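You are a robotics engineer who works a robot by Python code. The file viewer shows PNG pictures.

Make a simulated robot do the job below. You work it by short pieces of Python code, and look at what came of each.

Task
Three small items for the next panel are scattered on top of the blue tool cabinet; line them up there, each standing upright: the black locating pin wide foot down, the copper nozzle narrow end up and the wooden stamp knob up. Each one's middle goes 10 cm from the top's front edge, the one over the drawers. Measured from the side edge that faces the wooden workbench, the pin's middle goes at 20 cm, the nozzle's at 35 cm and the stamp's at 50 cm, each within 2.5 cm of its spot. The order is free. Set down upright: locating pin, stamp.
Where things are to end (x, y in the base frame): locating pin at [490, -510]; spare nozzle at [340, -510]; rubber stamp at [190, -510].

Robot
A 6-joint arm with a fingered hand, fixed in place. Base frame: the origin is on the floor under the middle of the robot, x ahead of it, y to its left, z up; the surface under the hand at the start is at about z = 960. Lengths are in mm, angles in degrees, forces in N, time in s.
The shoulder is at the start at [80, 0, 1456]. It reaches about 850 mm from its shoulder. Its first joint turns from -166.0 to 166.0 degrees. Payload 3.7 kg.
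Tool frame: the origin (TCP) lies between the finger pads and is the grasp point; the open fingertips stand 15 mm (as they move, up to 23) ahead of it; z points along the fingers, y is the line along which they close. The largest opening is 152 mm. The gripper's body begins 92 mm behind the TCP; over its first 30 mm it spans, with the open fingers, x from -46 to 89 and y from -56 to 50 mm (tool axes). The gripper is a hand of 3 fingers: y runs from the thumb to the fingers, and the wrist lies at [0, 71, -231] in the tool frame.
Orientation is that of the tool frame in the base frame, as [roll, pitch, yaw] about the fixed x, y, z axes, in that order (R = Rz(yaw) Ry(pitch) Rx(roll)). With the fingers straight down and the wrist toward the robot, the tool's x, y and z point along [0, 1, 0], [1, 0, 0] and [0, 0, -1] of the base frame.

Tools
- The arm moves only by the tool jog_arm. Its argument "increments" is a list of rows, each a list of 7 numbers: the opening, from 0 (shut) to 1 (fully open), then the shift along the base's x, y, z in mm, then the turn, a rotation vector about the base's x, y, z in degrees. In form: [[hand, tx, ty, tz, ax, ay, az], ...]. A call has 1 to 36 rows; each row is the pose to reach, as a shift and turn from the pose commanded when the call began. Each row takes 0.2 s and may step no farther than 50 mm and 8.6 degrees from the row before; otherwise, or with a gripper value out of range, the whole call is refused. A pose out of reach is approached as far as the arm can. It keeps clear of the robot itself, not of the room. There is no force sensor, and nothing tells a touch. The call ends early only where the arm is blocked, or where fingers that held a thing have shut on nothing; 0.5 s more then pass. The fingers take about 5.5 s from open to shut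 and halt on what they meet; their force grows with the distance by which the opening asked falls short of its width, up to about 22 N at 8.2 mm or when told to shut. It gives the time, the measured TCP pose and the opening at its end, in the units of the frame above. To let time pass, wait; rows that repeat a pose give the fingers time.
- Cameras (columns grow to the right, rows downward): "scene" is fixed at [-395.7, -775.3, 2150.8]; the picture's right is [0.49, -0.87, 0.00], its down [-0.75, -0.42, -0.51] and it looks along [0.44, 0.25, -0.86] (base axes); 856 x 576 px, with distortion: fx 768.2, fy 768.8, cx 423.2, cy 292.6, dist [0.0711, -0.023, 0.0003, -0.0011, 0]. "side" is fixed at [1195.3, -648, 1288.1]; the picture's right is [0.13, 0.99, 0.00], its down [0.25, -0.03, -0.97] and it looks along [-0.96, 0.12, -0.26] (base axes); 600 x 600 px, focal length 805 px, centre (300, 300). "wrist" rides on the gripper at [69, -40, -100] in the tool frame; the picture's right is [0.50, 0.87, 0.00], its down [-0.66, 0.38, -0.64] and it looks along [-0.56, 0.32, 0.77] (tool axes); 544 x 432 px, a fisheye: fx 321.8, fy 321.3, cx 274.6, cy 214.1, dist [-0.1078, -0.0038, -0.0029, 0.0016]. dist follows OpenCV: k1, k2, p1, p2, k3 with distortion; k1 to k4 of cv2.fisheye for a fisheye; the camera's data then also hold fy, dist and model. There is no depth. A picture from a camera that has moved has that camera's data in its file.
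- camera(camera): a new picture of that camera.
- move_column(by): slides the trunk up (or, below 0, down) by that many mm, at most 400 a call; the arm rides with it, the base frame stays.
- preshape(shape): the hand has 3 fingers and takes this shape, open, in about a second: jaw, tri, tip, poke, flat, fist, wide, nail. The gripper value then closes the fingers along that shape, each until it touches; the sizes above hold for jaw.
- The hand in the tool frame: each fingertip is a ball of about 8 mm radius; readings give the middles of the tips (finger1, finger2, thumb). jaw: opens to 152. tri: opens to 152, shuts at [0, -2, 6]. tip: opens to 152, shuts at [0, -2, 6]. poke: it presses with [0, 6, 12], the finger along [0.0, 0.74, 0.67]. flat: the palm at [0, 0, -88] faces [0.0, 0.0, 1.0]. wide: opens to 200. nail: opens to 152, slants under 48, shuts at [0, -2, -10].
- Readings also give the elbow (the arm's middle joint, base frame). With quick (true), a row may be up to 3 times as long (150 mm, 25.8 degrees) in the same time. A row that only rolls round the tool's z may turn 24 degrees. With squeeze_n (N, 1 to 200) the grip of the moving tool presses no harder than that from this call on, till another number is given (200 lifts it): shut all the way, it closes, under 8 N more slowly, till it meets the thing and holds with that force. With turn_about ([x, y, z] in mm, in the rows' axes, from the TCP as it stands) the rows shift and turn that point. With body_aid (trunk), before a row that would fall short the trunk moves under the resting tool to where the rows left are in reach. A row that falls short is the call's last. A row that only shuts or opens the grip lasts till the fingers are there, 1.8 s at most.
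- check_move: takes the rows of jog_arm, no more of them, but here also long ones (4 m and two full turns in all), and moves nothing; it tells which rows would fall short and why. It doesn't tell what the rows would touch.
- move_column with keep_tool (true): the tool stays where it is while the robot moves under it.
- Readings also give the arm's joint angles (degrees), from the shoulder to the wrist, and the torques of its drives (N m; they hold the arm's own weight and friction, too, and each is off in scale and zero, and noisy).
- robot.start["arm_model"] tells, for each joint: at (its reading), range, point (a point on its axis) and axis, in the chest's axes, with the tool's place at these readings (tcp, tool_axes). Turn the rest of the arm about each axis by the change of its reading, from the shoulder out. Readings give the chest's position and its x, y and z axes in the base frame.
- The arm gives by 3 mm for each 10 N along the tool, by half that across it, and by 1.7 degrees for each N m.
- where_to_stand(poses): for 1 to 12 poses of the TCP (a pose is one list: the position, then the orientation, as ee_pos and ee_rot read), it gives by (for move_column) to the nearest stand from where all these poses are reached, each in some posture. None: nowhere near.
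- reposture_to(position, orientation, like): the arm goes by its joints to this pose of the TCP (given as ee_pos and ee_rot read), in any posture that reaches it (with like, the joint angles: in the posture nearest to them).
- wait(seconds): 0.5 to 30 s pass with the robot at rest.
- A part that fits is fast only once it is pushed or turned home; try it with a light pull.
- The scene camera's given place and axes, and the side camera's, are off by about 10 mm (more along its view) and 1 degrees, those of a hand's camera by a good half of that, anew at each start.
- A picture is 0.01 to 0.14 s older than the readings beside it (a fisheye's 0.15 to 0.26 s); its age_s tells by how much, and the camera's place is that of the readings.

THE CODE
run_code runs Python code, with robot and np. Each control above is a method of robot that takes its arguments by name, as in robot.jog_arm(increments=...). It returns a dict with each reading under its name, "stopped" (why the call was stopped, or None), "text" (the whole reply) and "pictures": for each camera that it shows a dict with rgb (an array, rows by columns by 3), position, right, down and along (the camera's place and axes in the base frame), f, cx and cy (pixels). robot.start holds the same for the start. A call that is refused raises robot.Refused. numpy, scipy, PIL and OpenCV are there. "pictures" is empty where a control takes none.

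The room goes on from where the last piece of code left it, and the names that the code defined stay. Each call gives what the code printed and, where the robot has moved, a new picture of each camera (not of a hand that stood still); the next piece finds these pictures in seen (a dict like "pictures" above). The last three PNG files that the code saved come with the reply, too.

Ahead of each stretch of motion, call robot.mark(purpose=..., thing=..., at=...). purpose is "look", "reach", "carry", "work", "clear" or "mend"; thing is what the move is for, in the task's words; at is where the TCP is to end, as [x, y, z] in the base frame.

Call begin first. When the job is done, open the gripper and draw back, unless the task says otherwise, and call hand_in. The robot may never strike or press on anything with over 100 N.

Request:
begin()

```text
The code runs in /workdir/runs/start0.
time_s: 0.0
ee_pos: [342.4, -503.6, 1171.6]
ee_rot: [-179.9, -0.1, 90.0]
opening: 151.9
shape: jaw
fingertips: [[72.2, 42.4, 5.5], [-73.4, 41.4, 5.9], [0.3, -84.0, 6.0]]
joint angles: [56.4, 77.1, 0.0, 18.1, -36.3, -115.2, -66.4]
joint torques: [0.6, 22.7, -1.06, 5.73, -0.22, -0.5, -0.22]
elbow: [268.8, -283.5, 1411.7]
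trunk travel left (down, up): [-817.0, 23.0]
chest position: [0.9, 0.6, 1455.9]
chest axes: [[1.0, 0.0, 0.0], [0.0, 1.0, 0.0002], [0.0, -0.0002, 1.0]]
at 0 s; pictures: scene, wrist, side
```

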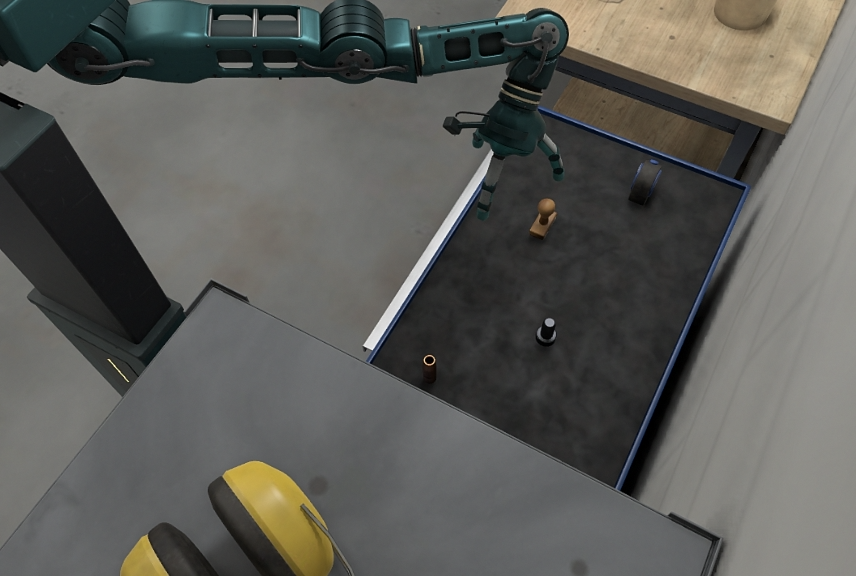

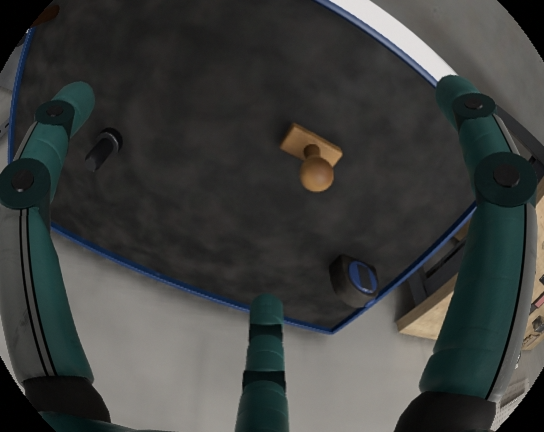

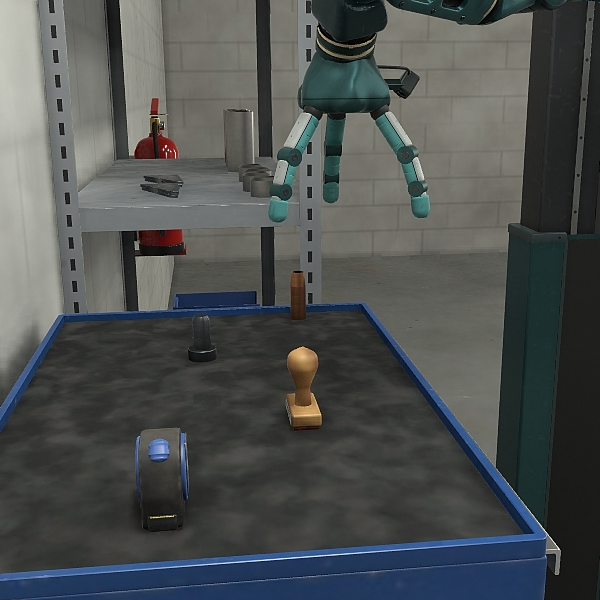

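```python
from PIL import Image
import cv2
s=robot.start
for k,v in s.items():
    if k!='pictures': print(k,':',v)
for k,p in s['pictures'].items():
    print(k,{a:b for a,b in p.items() if a!='rgb'})
    Image.fromarray(p['rgb']).save(f'start_{k}_raw.png')
def crop(p,box,sc,name):
    im=Image.fromarray(p['rgb']).crop(box)
    im=im.resize((im.width*sc,im.height*sc),Image.BICUBIC)
    im.save(name)
crop(s['pictures']['scene'],(350,90,770,500),3,'a.png')
crop(s['pictures']['side'],(130,240,400,550),4,'b.png')
crop(s['pictures']['wrist'],(0,0,544,432),2,'c.png')
```

```text
stopped : None
text : time_s: 0.0
ee_pos: [342.4, -503.6, 1171.6]
ee_rot: [-179.9, -0.1, 90.0]
opening: 151.9
shape: jaw
fingertips: [[72.2, 42.4, 5.5], [-73.4, 41.4, 5.9], [0.3, -84.0, 6.0]]
joint angles: [56.4, 77.1, 0.0, 18.1, -36.3, -115.2, -66.4]
joint torques: [0.6, 22.7, -1.06, 5.73, -0.22, -0.5, -0.22]
elbow: [268.8, -283.5, 1411.7]
trunk travel left (down, up): [-817.0, 23.0]
chest position: [0.9, 0.6, 1455.9]
chest axes: [[1.0, 0.0, 0.0], [0.0, 1.0, 0.0002], [0.0, -0.0002, 1.0]]
time_s : 0.0
ee_pos : [342.4, -503.6, 1171.6]
ee_rot : [-179.9, -0.1, 90.0]
opening : 151.9
shape : jaw
fingertips : [[72.2, 42.4, 5.5], [-73.4, 41.4, 5.9], [0.3, -84.0, 6.0]]
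joint angles : [56.4, 77.1, 0.0, 18.1, -36.3, -115.2, -66.4]
joint torques : [0.6, 22.7, -1.06, 5.73, -0.22, -0.5, -0.22]
elbow : [268.8, -283.5, 1411.7]
trunk travel left (down, up) : [-817.0, 23.0]
chest position : [0.9, 0.6, 1455.9]
chest axes : [[1.0, 0.0, 0.0], [0.0, 1.0, 0.0002], [0.0, -0.0002, 1.0]]
arm_model : {'at': [56.45, 77.09, 0.0, 18.08, -36.28, -115.17, -66.41], 'range': [[-164.0, 164.0], [-66.0, 124.0], [0.0, 0.0], [2.0, 147.0], [-164.0, 164.0], [-115.0, 55.0], [-172.0, 172.0]], 'point': [[80.0, 0.3, 98.3], [80.0, 0.3, 0.1], [135.1, -82.9, -22.8], [268.2, -283.5, -42.0], [316.0, -355.6, -69.3], [414.0, -503.3, -53.3], [368.9, -503.2, -106.8]], 'axis': [[0.0, -0.0002, -1.0], [-0.8334, -0.5527, 0.0001], [0.0, 0.0, 0.0], [-0.8334, -0.5527, 0.0001], [0.5505, -0.83, 0.0903], [-0.7013, -0.401, 0.5894], [-0.6441, 0.002, -0.765]], 'slides': [False, False, False, False, False, False, False], 'tcp': [342.9, -502.8, -283.7], 'tool_axes': [[0.0007, 1.0, 0.0021], [1.0, -0.0007, -0.0017], [-0.0017, 0.0021, -1.0]]}
scene {'position': array([-395.7, -775.3, 2150.8]), 'right': array([ 0.4914, -0.8709,  0.    ]), 'down': array([-0.7517, -0.4242, -0.5051]), 'along': array([ 0.4399,  0.2482, -0.8631]), 'f': 768.2, 'cx': 423.2, 'cy': 292.6, 'fy': 768.8, 'dist': array([ 0.0711, -0.023 ,  0.0003, -0.0011,  0.    ]), 'model': 'radial', 'age_s': 0.102}
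wrist {'position': array([ 303.9, -434.7, 1273.7]), 'right': array([ 0.8661,  0.4999, -0.0017]), 'down': array([ 0.3848, -0.6644,  0.6407]), 'along': array([ 0.3192, -0.5555, -0.7678]), 'f': 321.8, 'cx': 274.6, 'cy': 214.1, 'fy': 321.3, 'dist': array([-0.1078, -0.0038, -0.0029,  0.0016]), 'model': 'fisheye', 'age_s': 0.214}
side {'position': array([1195.3, -648. , 1288.1]), 'right': array([0.1269, 0.9919, 0.    ]), 'down': array([ 0.2539, -0.0325, -0.9667]), 'along': array([-0.9589,  0.1226, -0.256 ]), 'f': 805.1, 'cx': 300.0, 'cy': 300.0, 'age_s': 0.092}
at 0 s; pictures: a.png, b.png, c.png
```

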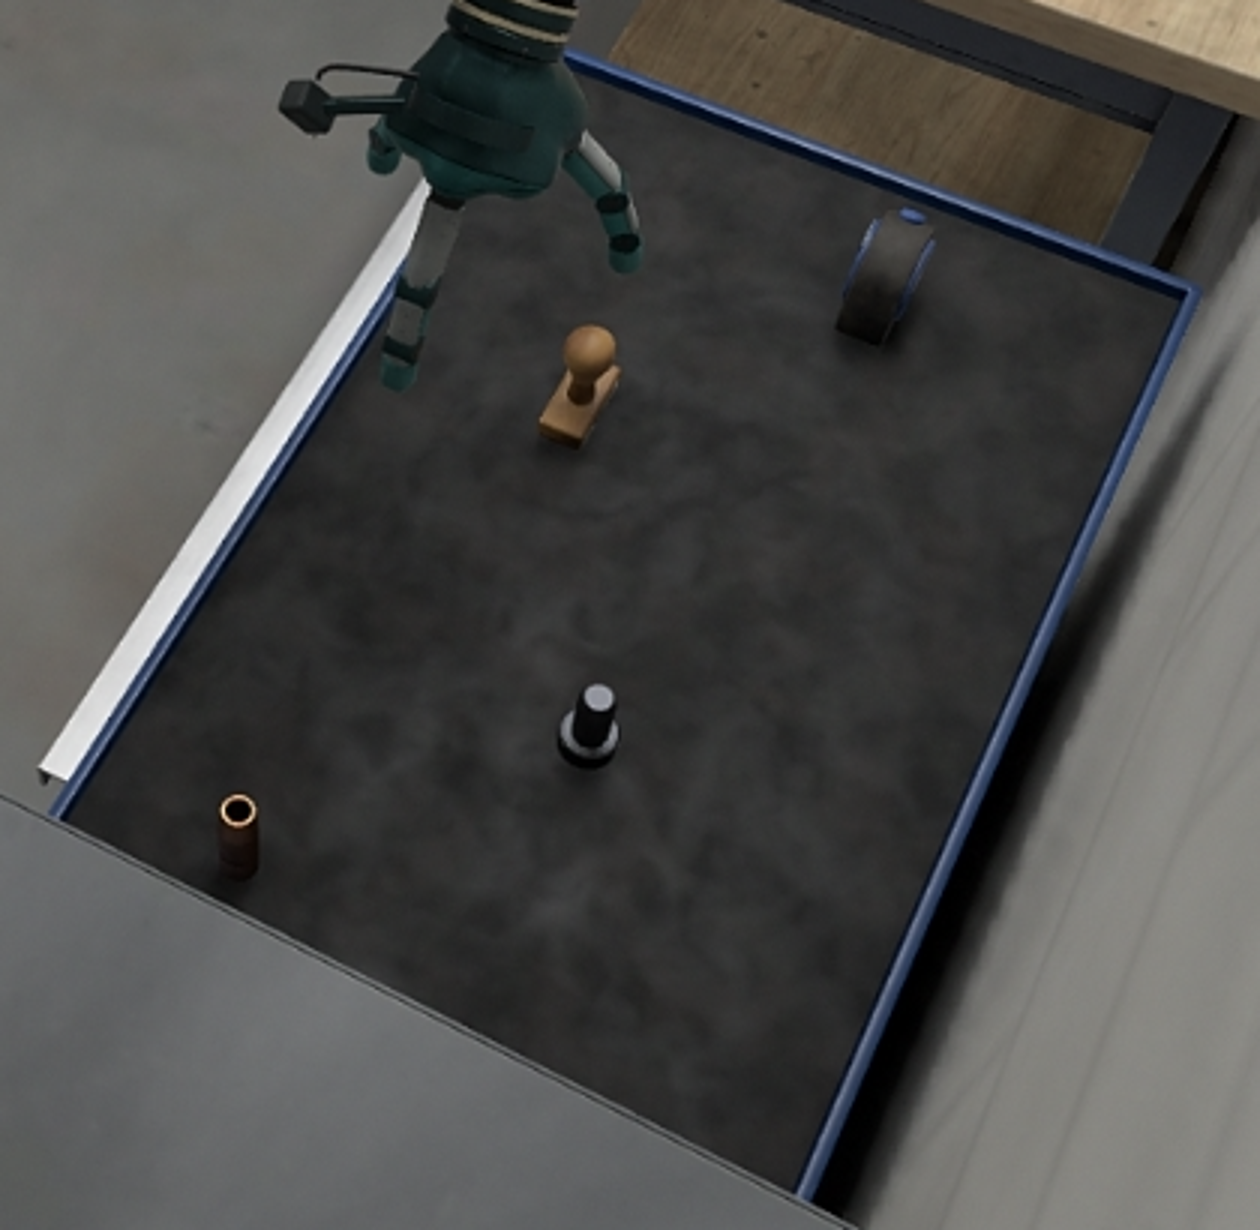

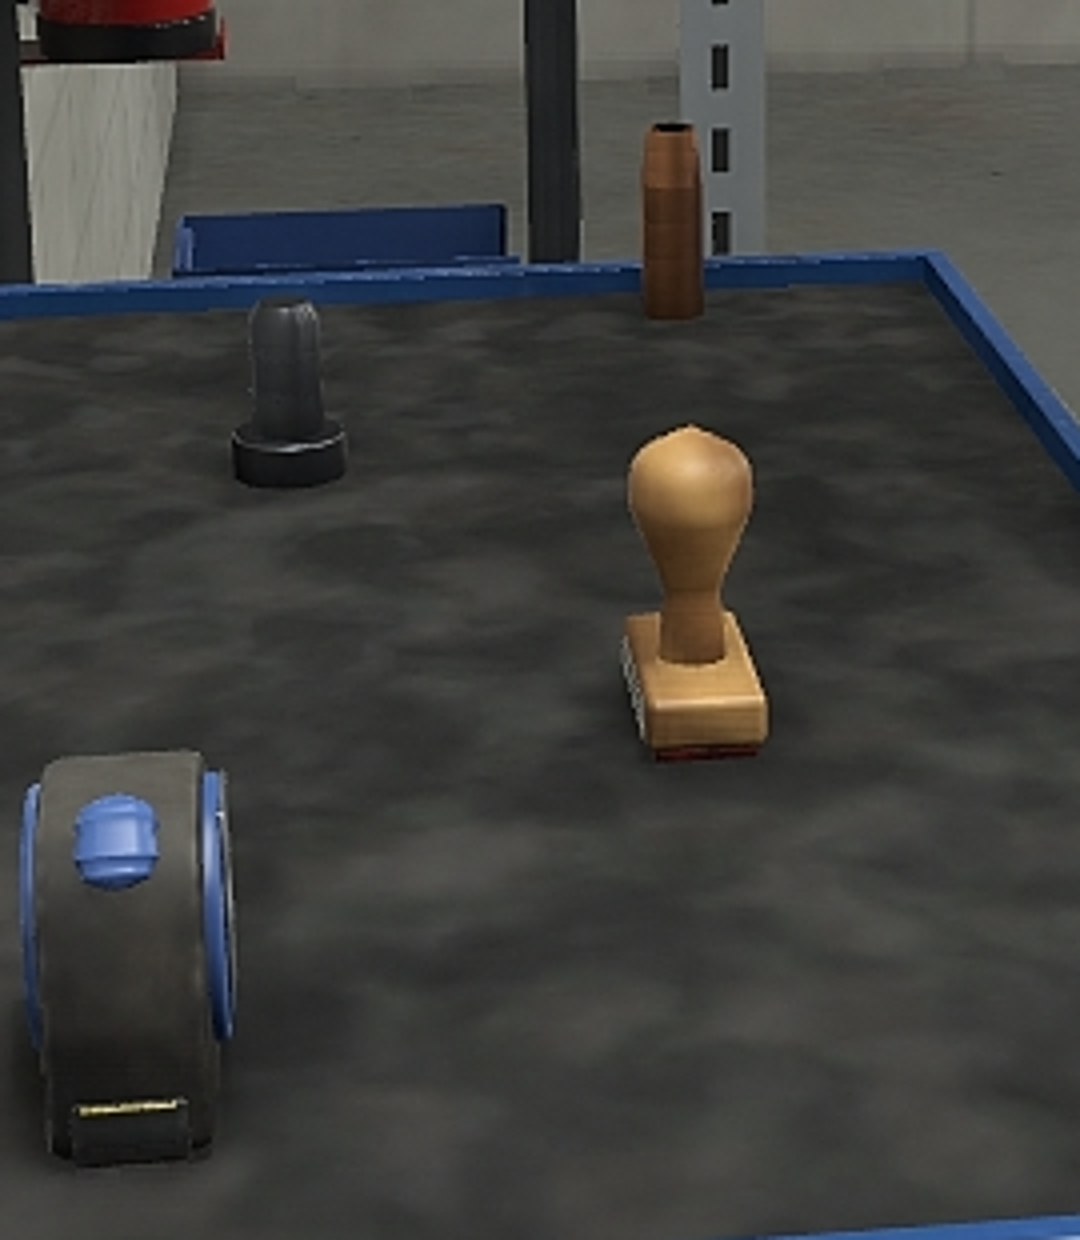

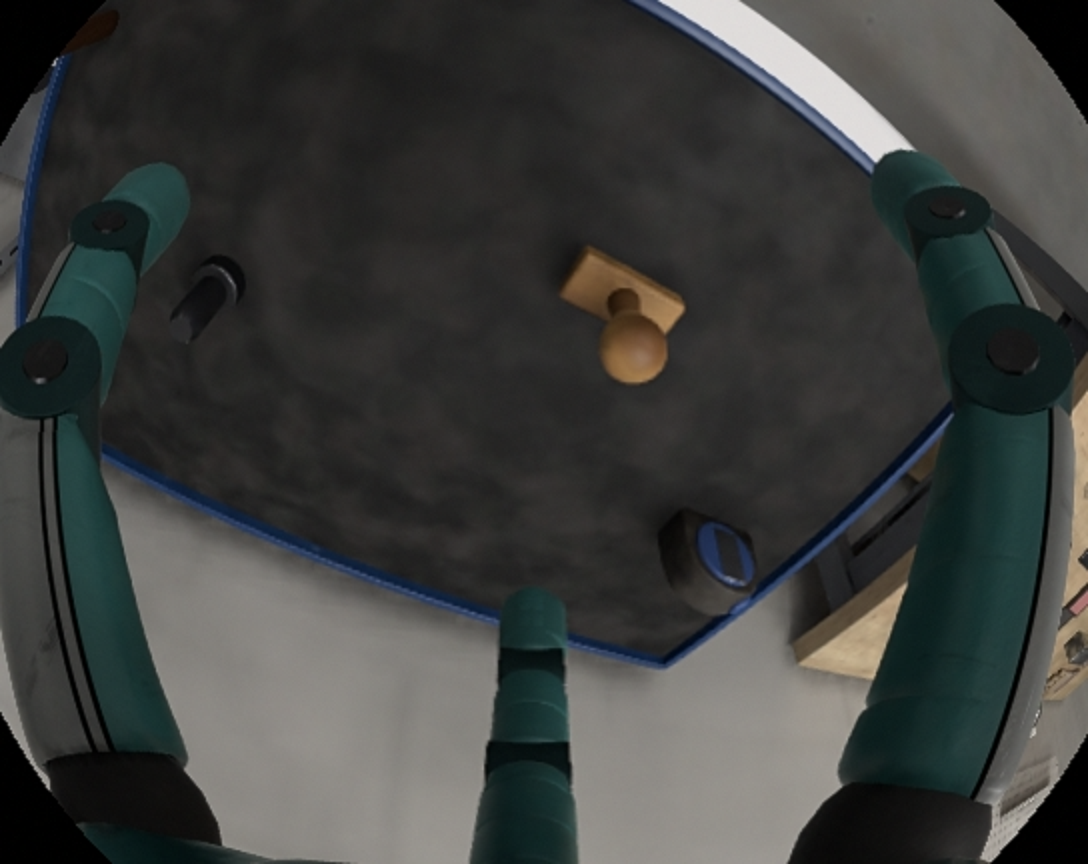

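```python
from scipy.spatial.transform import Rotation as Rot
from PIL import ImageDraw
def Kof(p): return np.array([[p['f'],0,p['cx']],[0,p.get('fy',p['f']),p['cy']],[0,0,1.]])
def Rof(p): return np.array([p['right'],p['down'],p['along']],float)
def ray(p,uv):
    uv=np.array(uv,float).reshape(1,1,2)
    if p.get('model')=='fisheye':
        n=cv2.fisheye.undistortPoints(uv,Kof(p),np.array(p['dist'],float))[0,0]
    elif 'dist' in p and p['dist'] is not None:
        n=cv2.undistortPoints(uv,Kof(p),np.array(p['dist'],float))[0,0]
    else:
        n=(uv[0,0]-[p['cx'],p['cy']])/p['f']
    d=Rof(p).T@np.array([n[0],n[1],1.]); return np.array(p['position'],float),d/np.linalg.norm(d)
def proj(p,X):
    X=np.array(X,float).reshape(-1,3)
    c=(X-np.array(p['position']))@Rof(p).T
    if p.get('model')=='fisheye':
        r=np.hypot(c[:,0],c[:,1]); th=np.arctan2(r,c[:,2]); k=p['dist']
        td=th*(1+k[0]*th**2+k[1]*th**4+k[2]*th**6+k[3]*th**8)
        n=c[:,:2]*(td/np.maximum(r,1e-9))[:,None]
    else:
        n=c[:,:2]/c[:,2:]
        if p.get('dist') is not None:
            k1,k2,p1,p2,k3=p['dist']; x,y=n.T; r2=x*x+y*y; f=1+k1*r2+k2*r2**2+k3*r2**3
            n=np.stack([x*f+2*p1*x*y+p2*(r2+2*x*x), y*f+p1*(r2+2*y*y)+2*p2*x*y],1)
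    return n*[p['f'],p.get('fy',p['f'])]+[p['cx'],p['cy']]
def onz(p,uv,z):
    o,d=ray(p,uv); return o+d*(z-o[2])/d[2]
def tri(obs):
    A=np.zeros((3,3));b=np.zeros(3);rs=[ray(p,uv) for p,uv in obs]
    for o,d in rs:
        M=np.eye(3)-np.outer(d,d);A+=M;b+=M@o
    X=np.linalg.solve(A,b)
    return X,[np.linalg.norm(np.cross(X-o,d)) for o,d in rs]
def zoom(p,c,r,sc,gain=1.0,step=10,pts=None):
    x0,y0=int(c[0]-r),int(c[1]-r)
    a=np.clip(255*(p['rgb']/255.)**(1/gain),0,255).astype(np.uint8)
    im=Image.fromarray(a).crop((x0,y0,x0+2*r,y0+2*r)).resize((2*r*sc,2*r*sc),Image.BICUBIC)
    d=ImageDraw.Draw(im)
    for x in range((x0//step+1)*step,x0+2*r,step):
        X=(x-x0+.5)*sc; d.line([X,0,X,8],fill='yellow'); d.text((X+2,8),str(x),fill='yellow')
        for y in range((y0//step+1)*step,y0+2*r,step):
            Y=(y-y0+.5)*sc; d.ellipse([X-1,Y-1,X+1,Y+1],fill='cyan')
    for y in range((y0//step+1)*step,y0+2*r,step):
        Y=(y-y0+.5)*sc; d.line([0,Y,8,Y],fill='yellow'); d.text((10,Y-5),str(y),fill='yellow')
    if pts is not None:
        for u,v in pts:
            X=(u-x0+.5)*sc;Y=(v-y0+.5)*sc; d.ellipse([X-1.5,Y-1.5,X+1.5,Y+1.5],fill='red')
    return im
def sheet(ims,name,cols=3):
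    w=max(i.width for i in ims);h=max(i.height for i in ims);rows=(len(ims)+cols-1)//cols
    S=Image.new('RGB',(w*min(cols,len(ims)),h*rows))
    for k,i in enumerate(ims): S.paste(i,((k%cols)*w,(k//cols)*h))
    S.save(name)
P0=s['pictures'];sc0,sd0,wr0=P0['scene'],P0['side'],P0['wrist']
def pose(r): return np.array(r['ee_pos'],float),Rot.from_euler('xyz',r['ee_rot'],degrees=True).as_matrix()
t,R=pose(s); tips=np.array(s['fingertips'])@R.T+t
print(tips)
for k,p in P0.items(): print(k,proj(p,tips))
sheet([zoom(sc0,(544,218),28,8,1.5),zoom(sc0,(547,332),28,8,1.5),zoom(sc0,(430,368),28,8,1.5),
 zoom(sd0,(303,388),45,5,1.5),zoom(sd0,(202,338),28,8,1.5),zoom(sd0,(298,295),28,8,1.5)],'a.png')
sheet([zoom(sc0,(520,170),60,6,1.3,pts=proj(sc0,tips)),zoom(sd0,(350,180),90,4,1.2,pts=proj(sd0,tips))],'b.png')
sheet([zoom(wr0,(312,160),45,5,1.5),zoom(wr0,(100,130),56,4,1.5,pts=proj(wr0,tips)),zoom(wr0,(45,28),28,8,1.8),zoom(wr0,(266,310),28,8,1.5,pts=proj(wr0,tips)),zoom(wr0,(455,95),28,8,1.5,pts=proj(wr0,tips)),zoom(wr0,(335,320),28,8,1.5)],'c.png')
```

```text
[[ 384.79033612 -431.39038152 1166.15202765]
 [ 383.78963951 -576.98946467 1165.49965439]
 [ 258.38965597 -503.28978438 1165.74714923]]
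scene [[473.77391275 150.81679208]
 [553.57531391 185.63758909]
 [477.09408714 222.70640259]]
wrist [[450.72277132 116.31839995]
 [271.70271355 306.37560219]
 [ 95.85340027 114.31534664]]
side [[407.99434109 208.45558734]
 [267.97767276 211.61099725]
 [320.94109298 194.37221416]]
at 0 s; pictures: a.png, b.png, c.png
```

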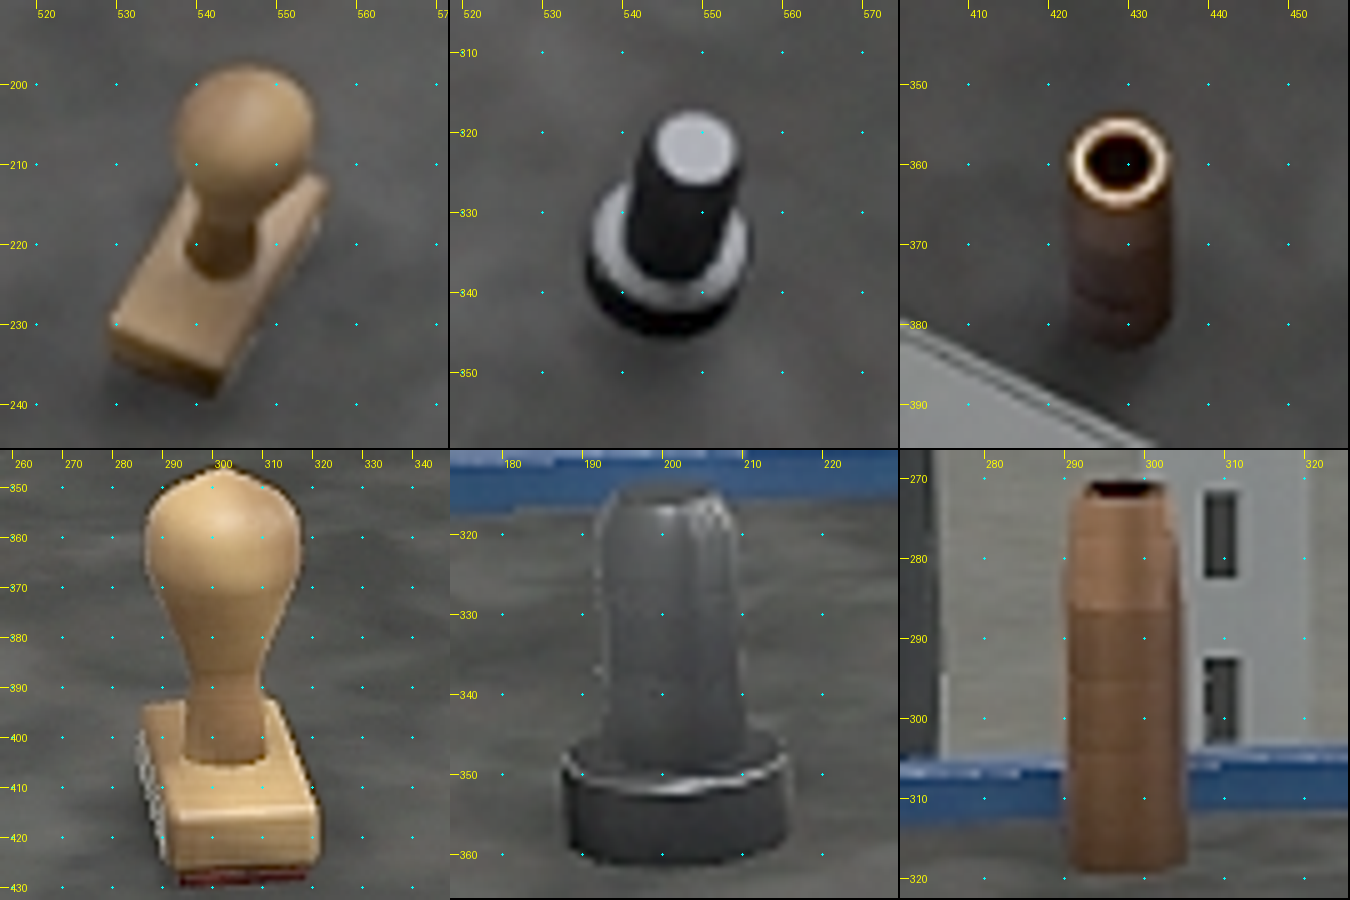

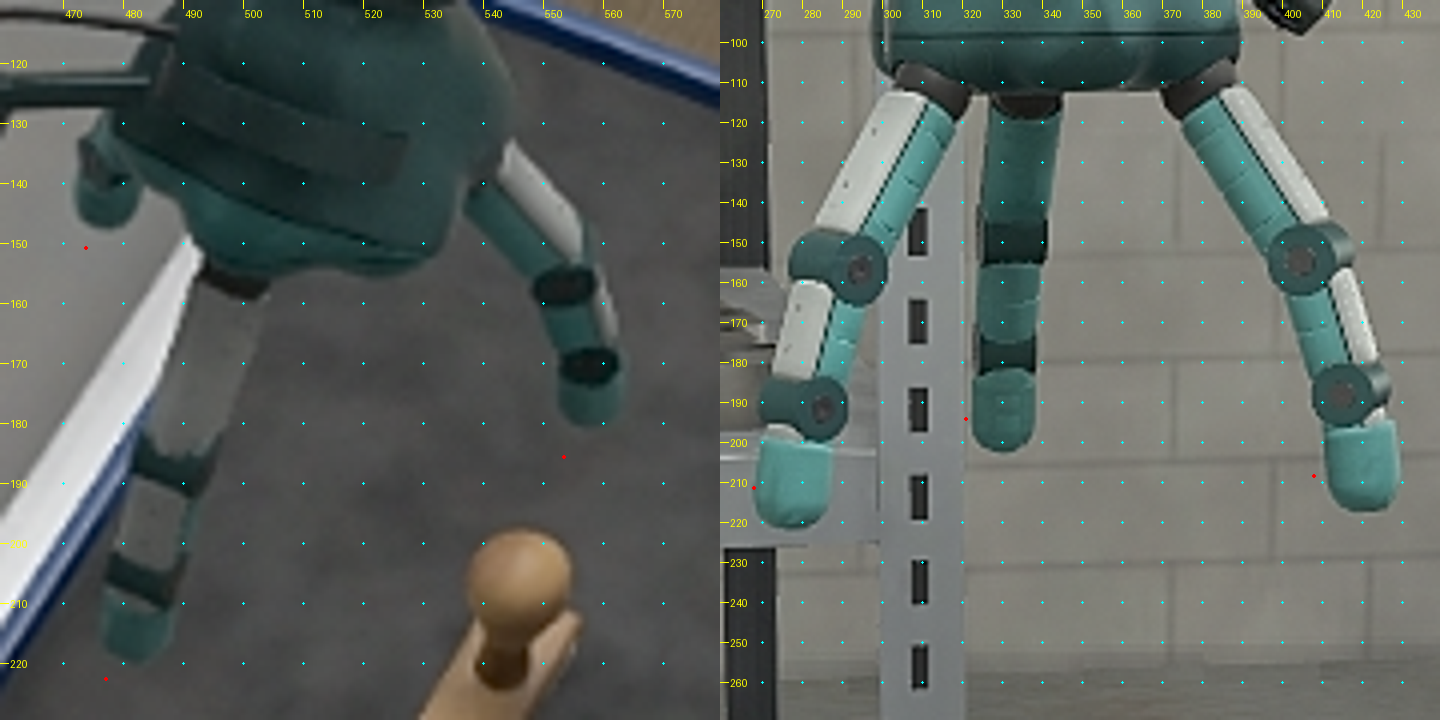

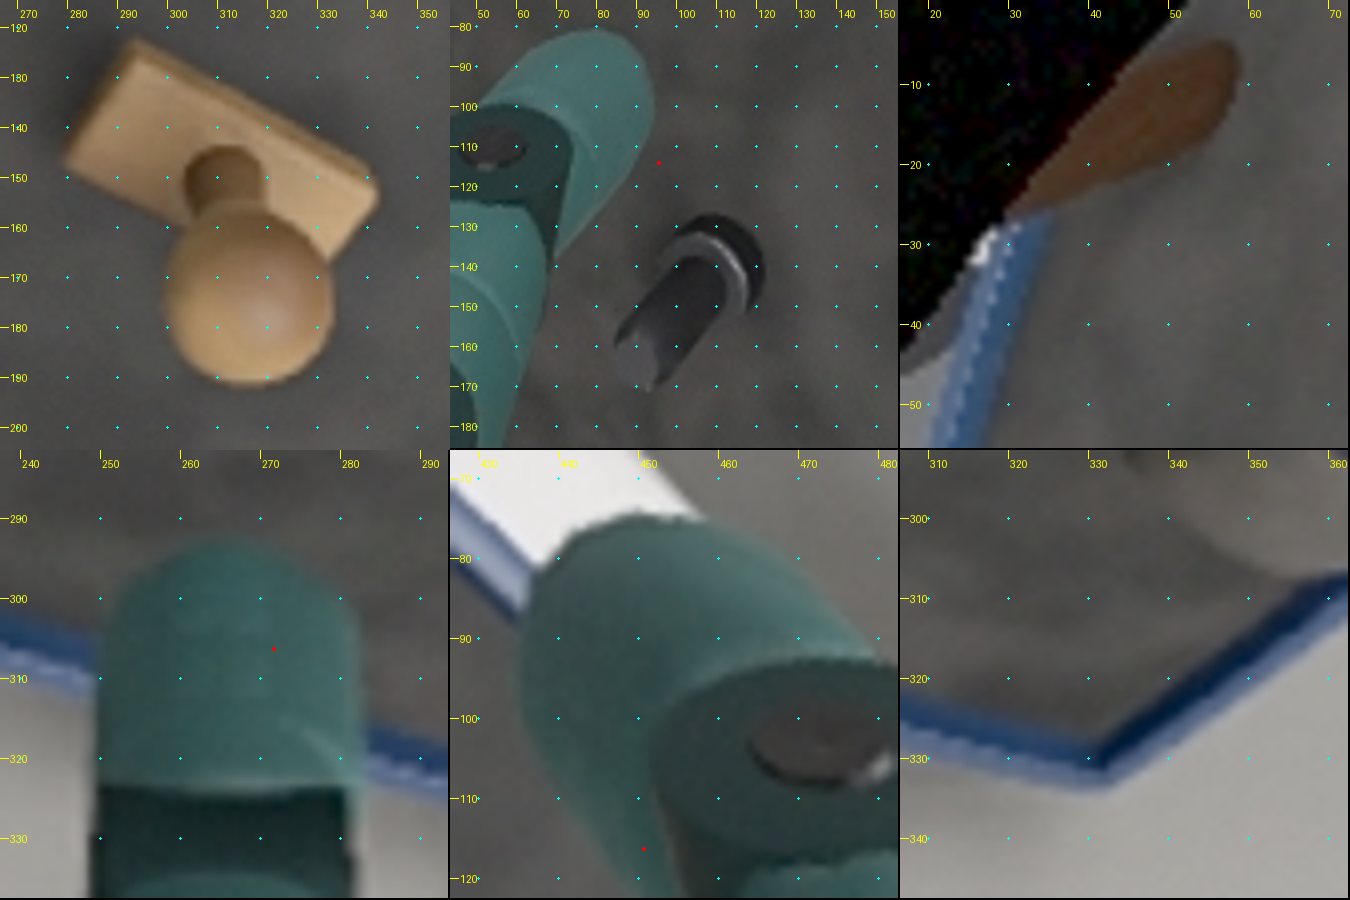

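```python
sheet([zoom(sc0,(745,188),20,11,1.5),zoom(sc0,(370,355),20,11,1.5),zoom(sc0,(620,485),20,11,1.5),
 zoom(sd0,(63,318),20,11,1.5),zoom(sd0,(362,306),20,11,1.5),zoom(sd0,(540,540),20,11,1.5)],'a.png')
for n,o in dict(knob=[(sc0,(546,206.5)),(sd0,(302.3,361.5)),(wr0,(316.3,174))],pin=[(sc0,(549.2,322)),(sd0,(200.6,314.7)),(wr0,(90,163))],noz=[(sc0,(428.9,359.6)),(sd0,(297.3,271.3))]).items():
    print(n,tri(o))
crop(sd0,(0,0,600,600),2,'b.png')
crop(sc0,(0,0,856,576),2,'c.png')
```

```text
knob (array([ 431.13263316, -554.08748765, 1022.97993639]), [np.float64(12.743235398687224), np.float64(6.7039638881740515), np.float64(12.798081414930236)])
pin (array([ 219.04240444, -653.65481106, 1021.92060304]), [np.float64(14.778248019991812), np.float64(10.313193856492221), np.float64(14.267917335241506)])
noz (array([  72.72940413, -515.12974057, 1029.69289627]), [np.float64(6.908535807885873), np.float64(6.908535807885883)])
at 0 s; pictures: a.png, b.png, c.png
```

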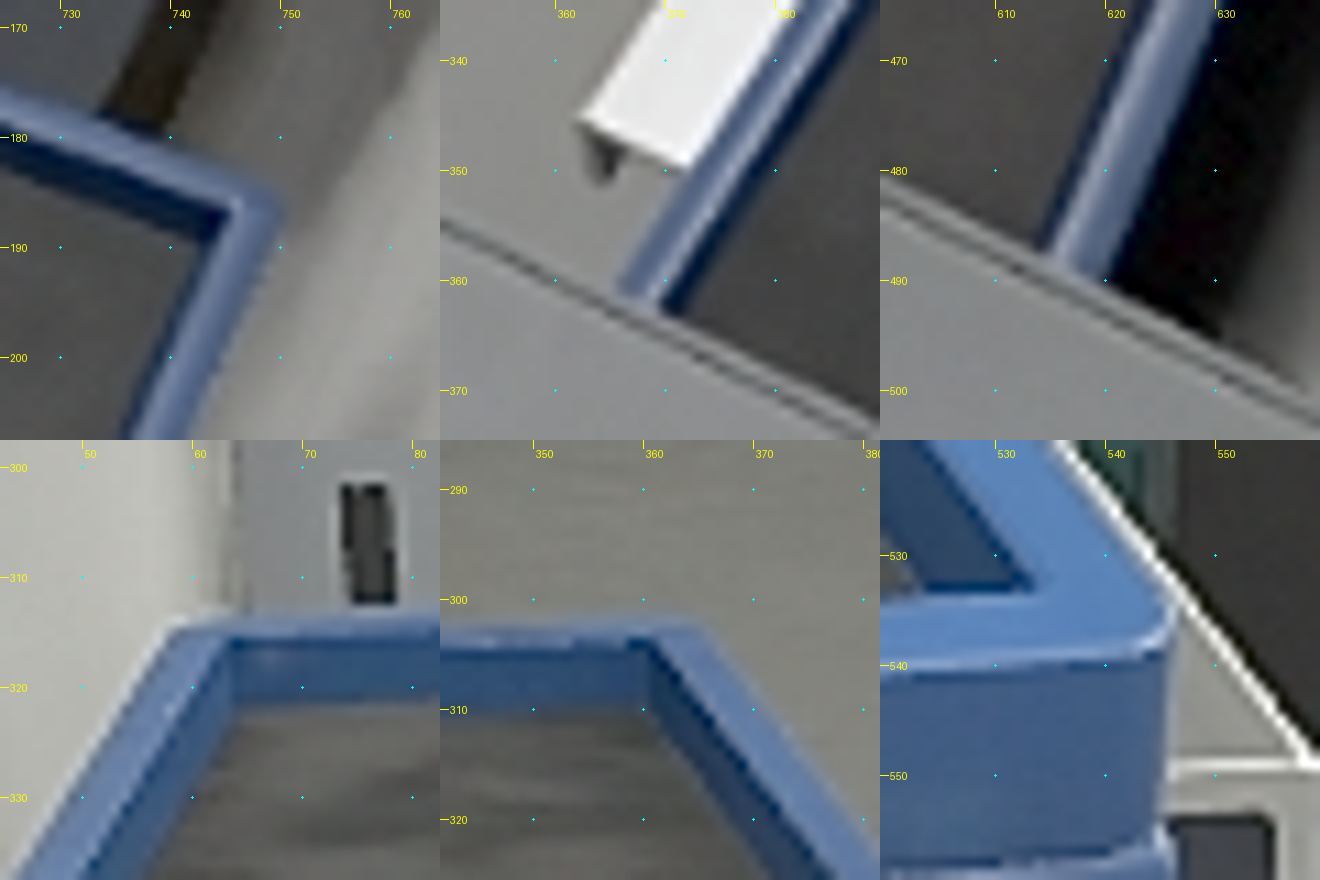

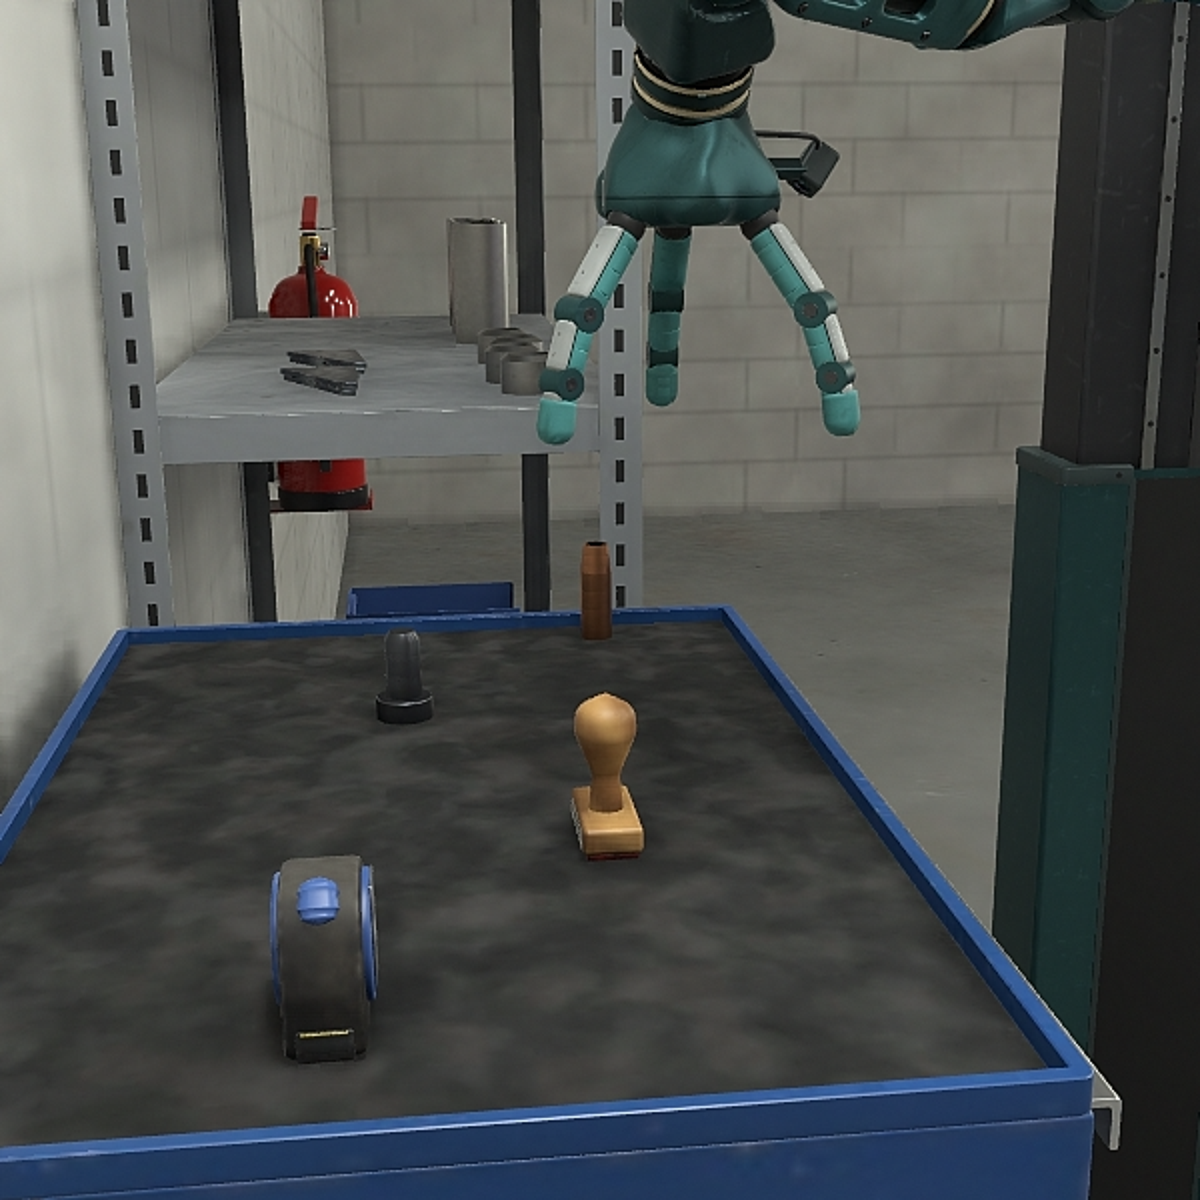

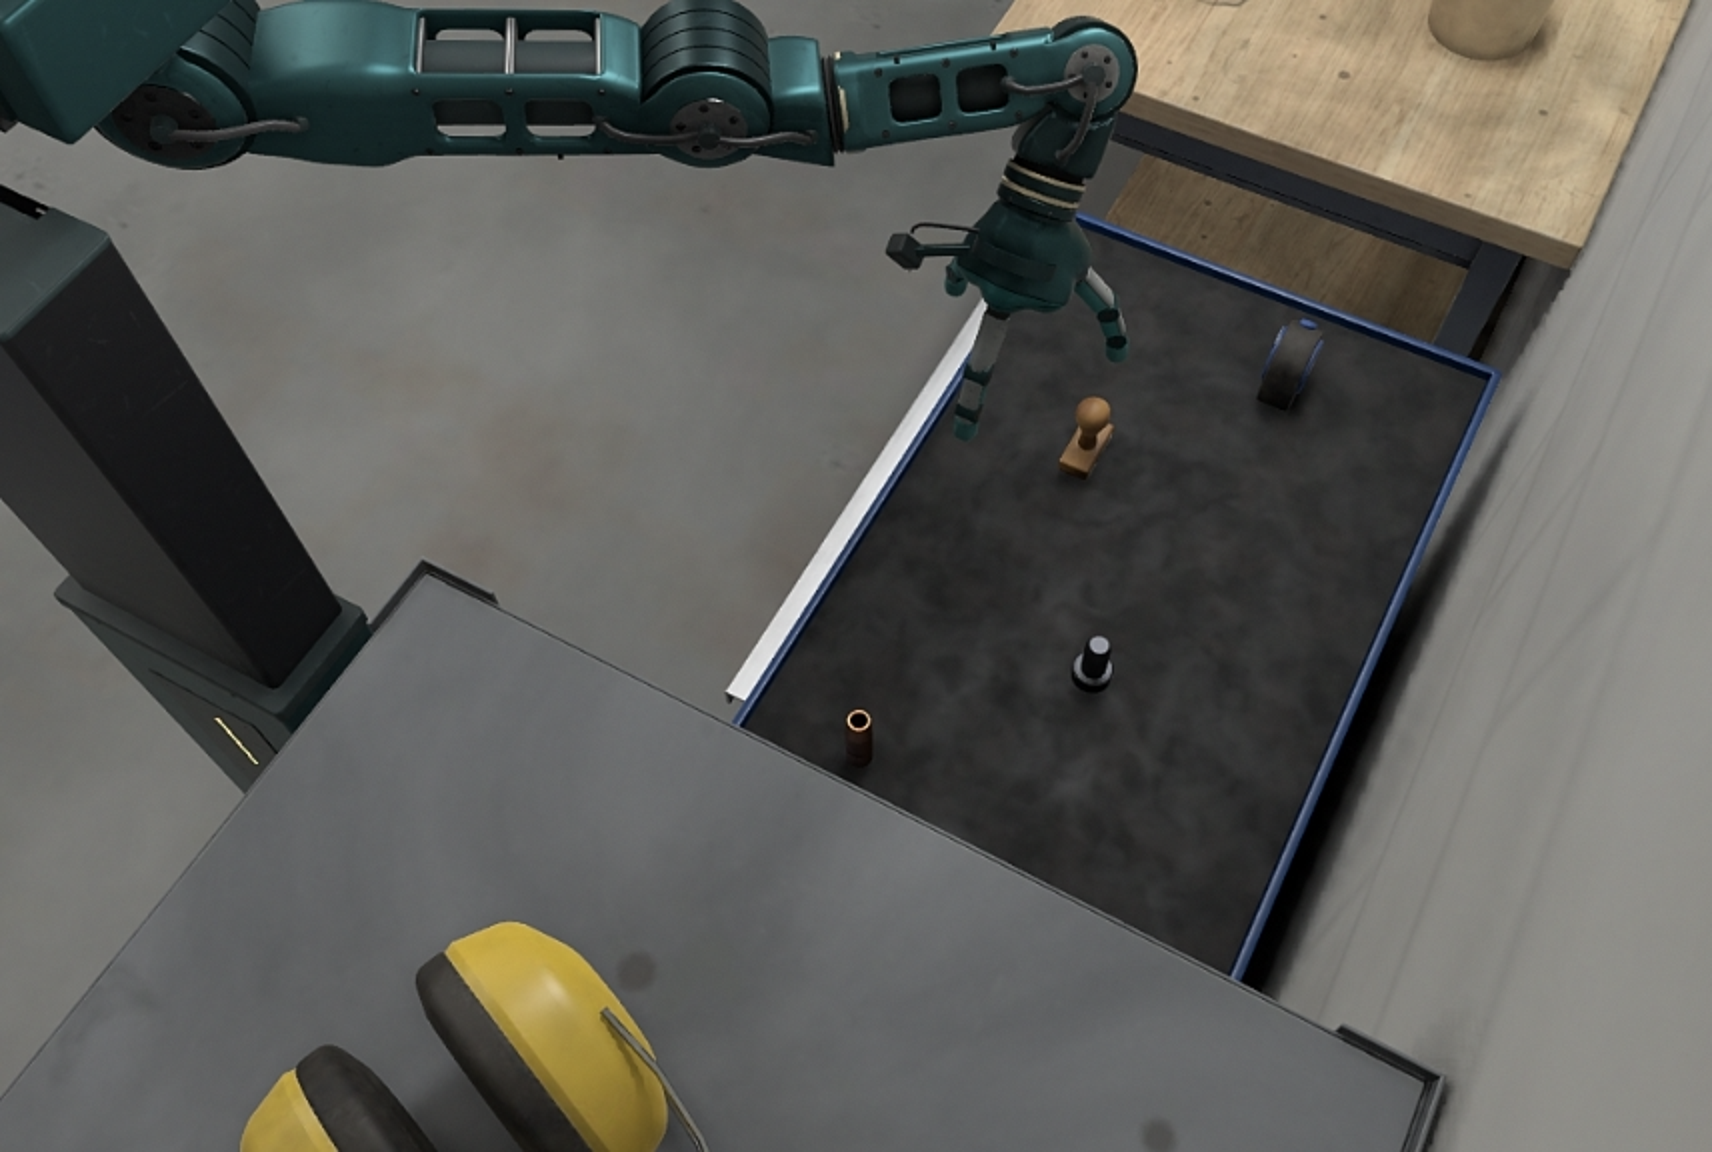

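```python
from scipy.optimize import least_squares
sheet([zoom(wr0,(335,20),20,11,1.5),zoom(wr0,(425,75),20,11,1.5),zoom(wr0,(65,232),20,11,1.5),
 zoom(wr0,(460,220),20,11,1.5),zoom(wr0,(20,110),20,11,1.5),zoom(sd0,(20,575),20,11,1.5)],'a.png')
sheet([zoom(sc0,(215,290),20,11,1.5),zoom(sc0,(715,540),20,11,1.5),zoom(sc0,(650,175),20,11,1.5),zoom(sd0,(160,450),20,11,1.5),zoom(sd0,(20,415),20,11,1.5),zoom(sd0,(310,215),20,11,1.5)],'b.png')
```

```text
at 0 s; pictures: a.png, b.png
```

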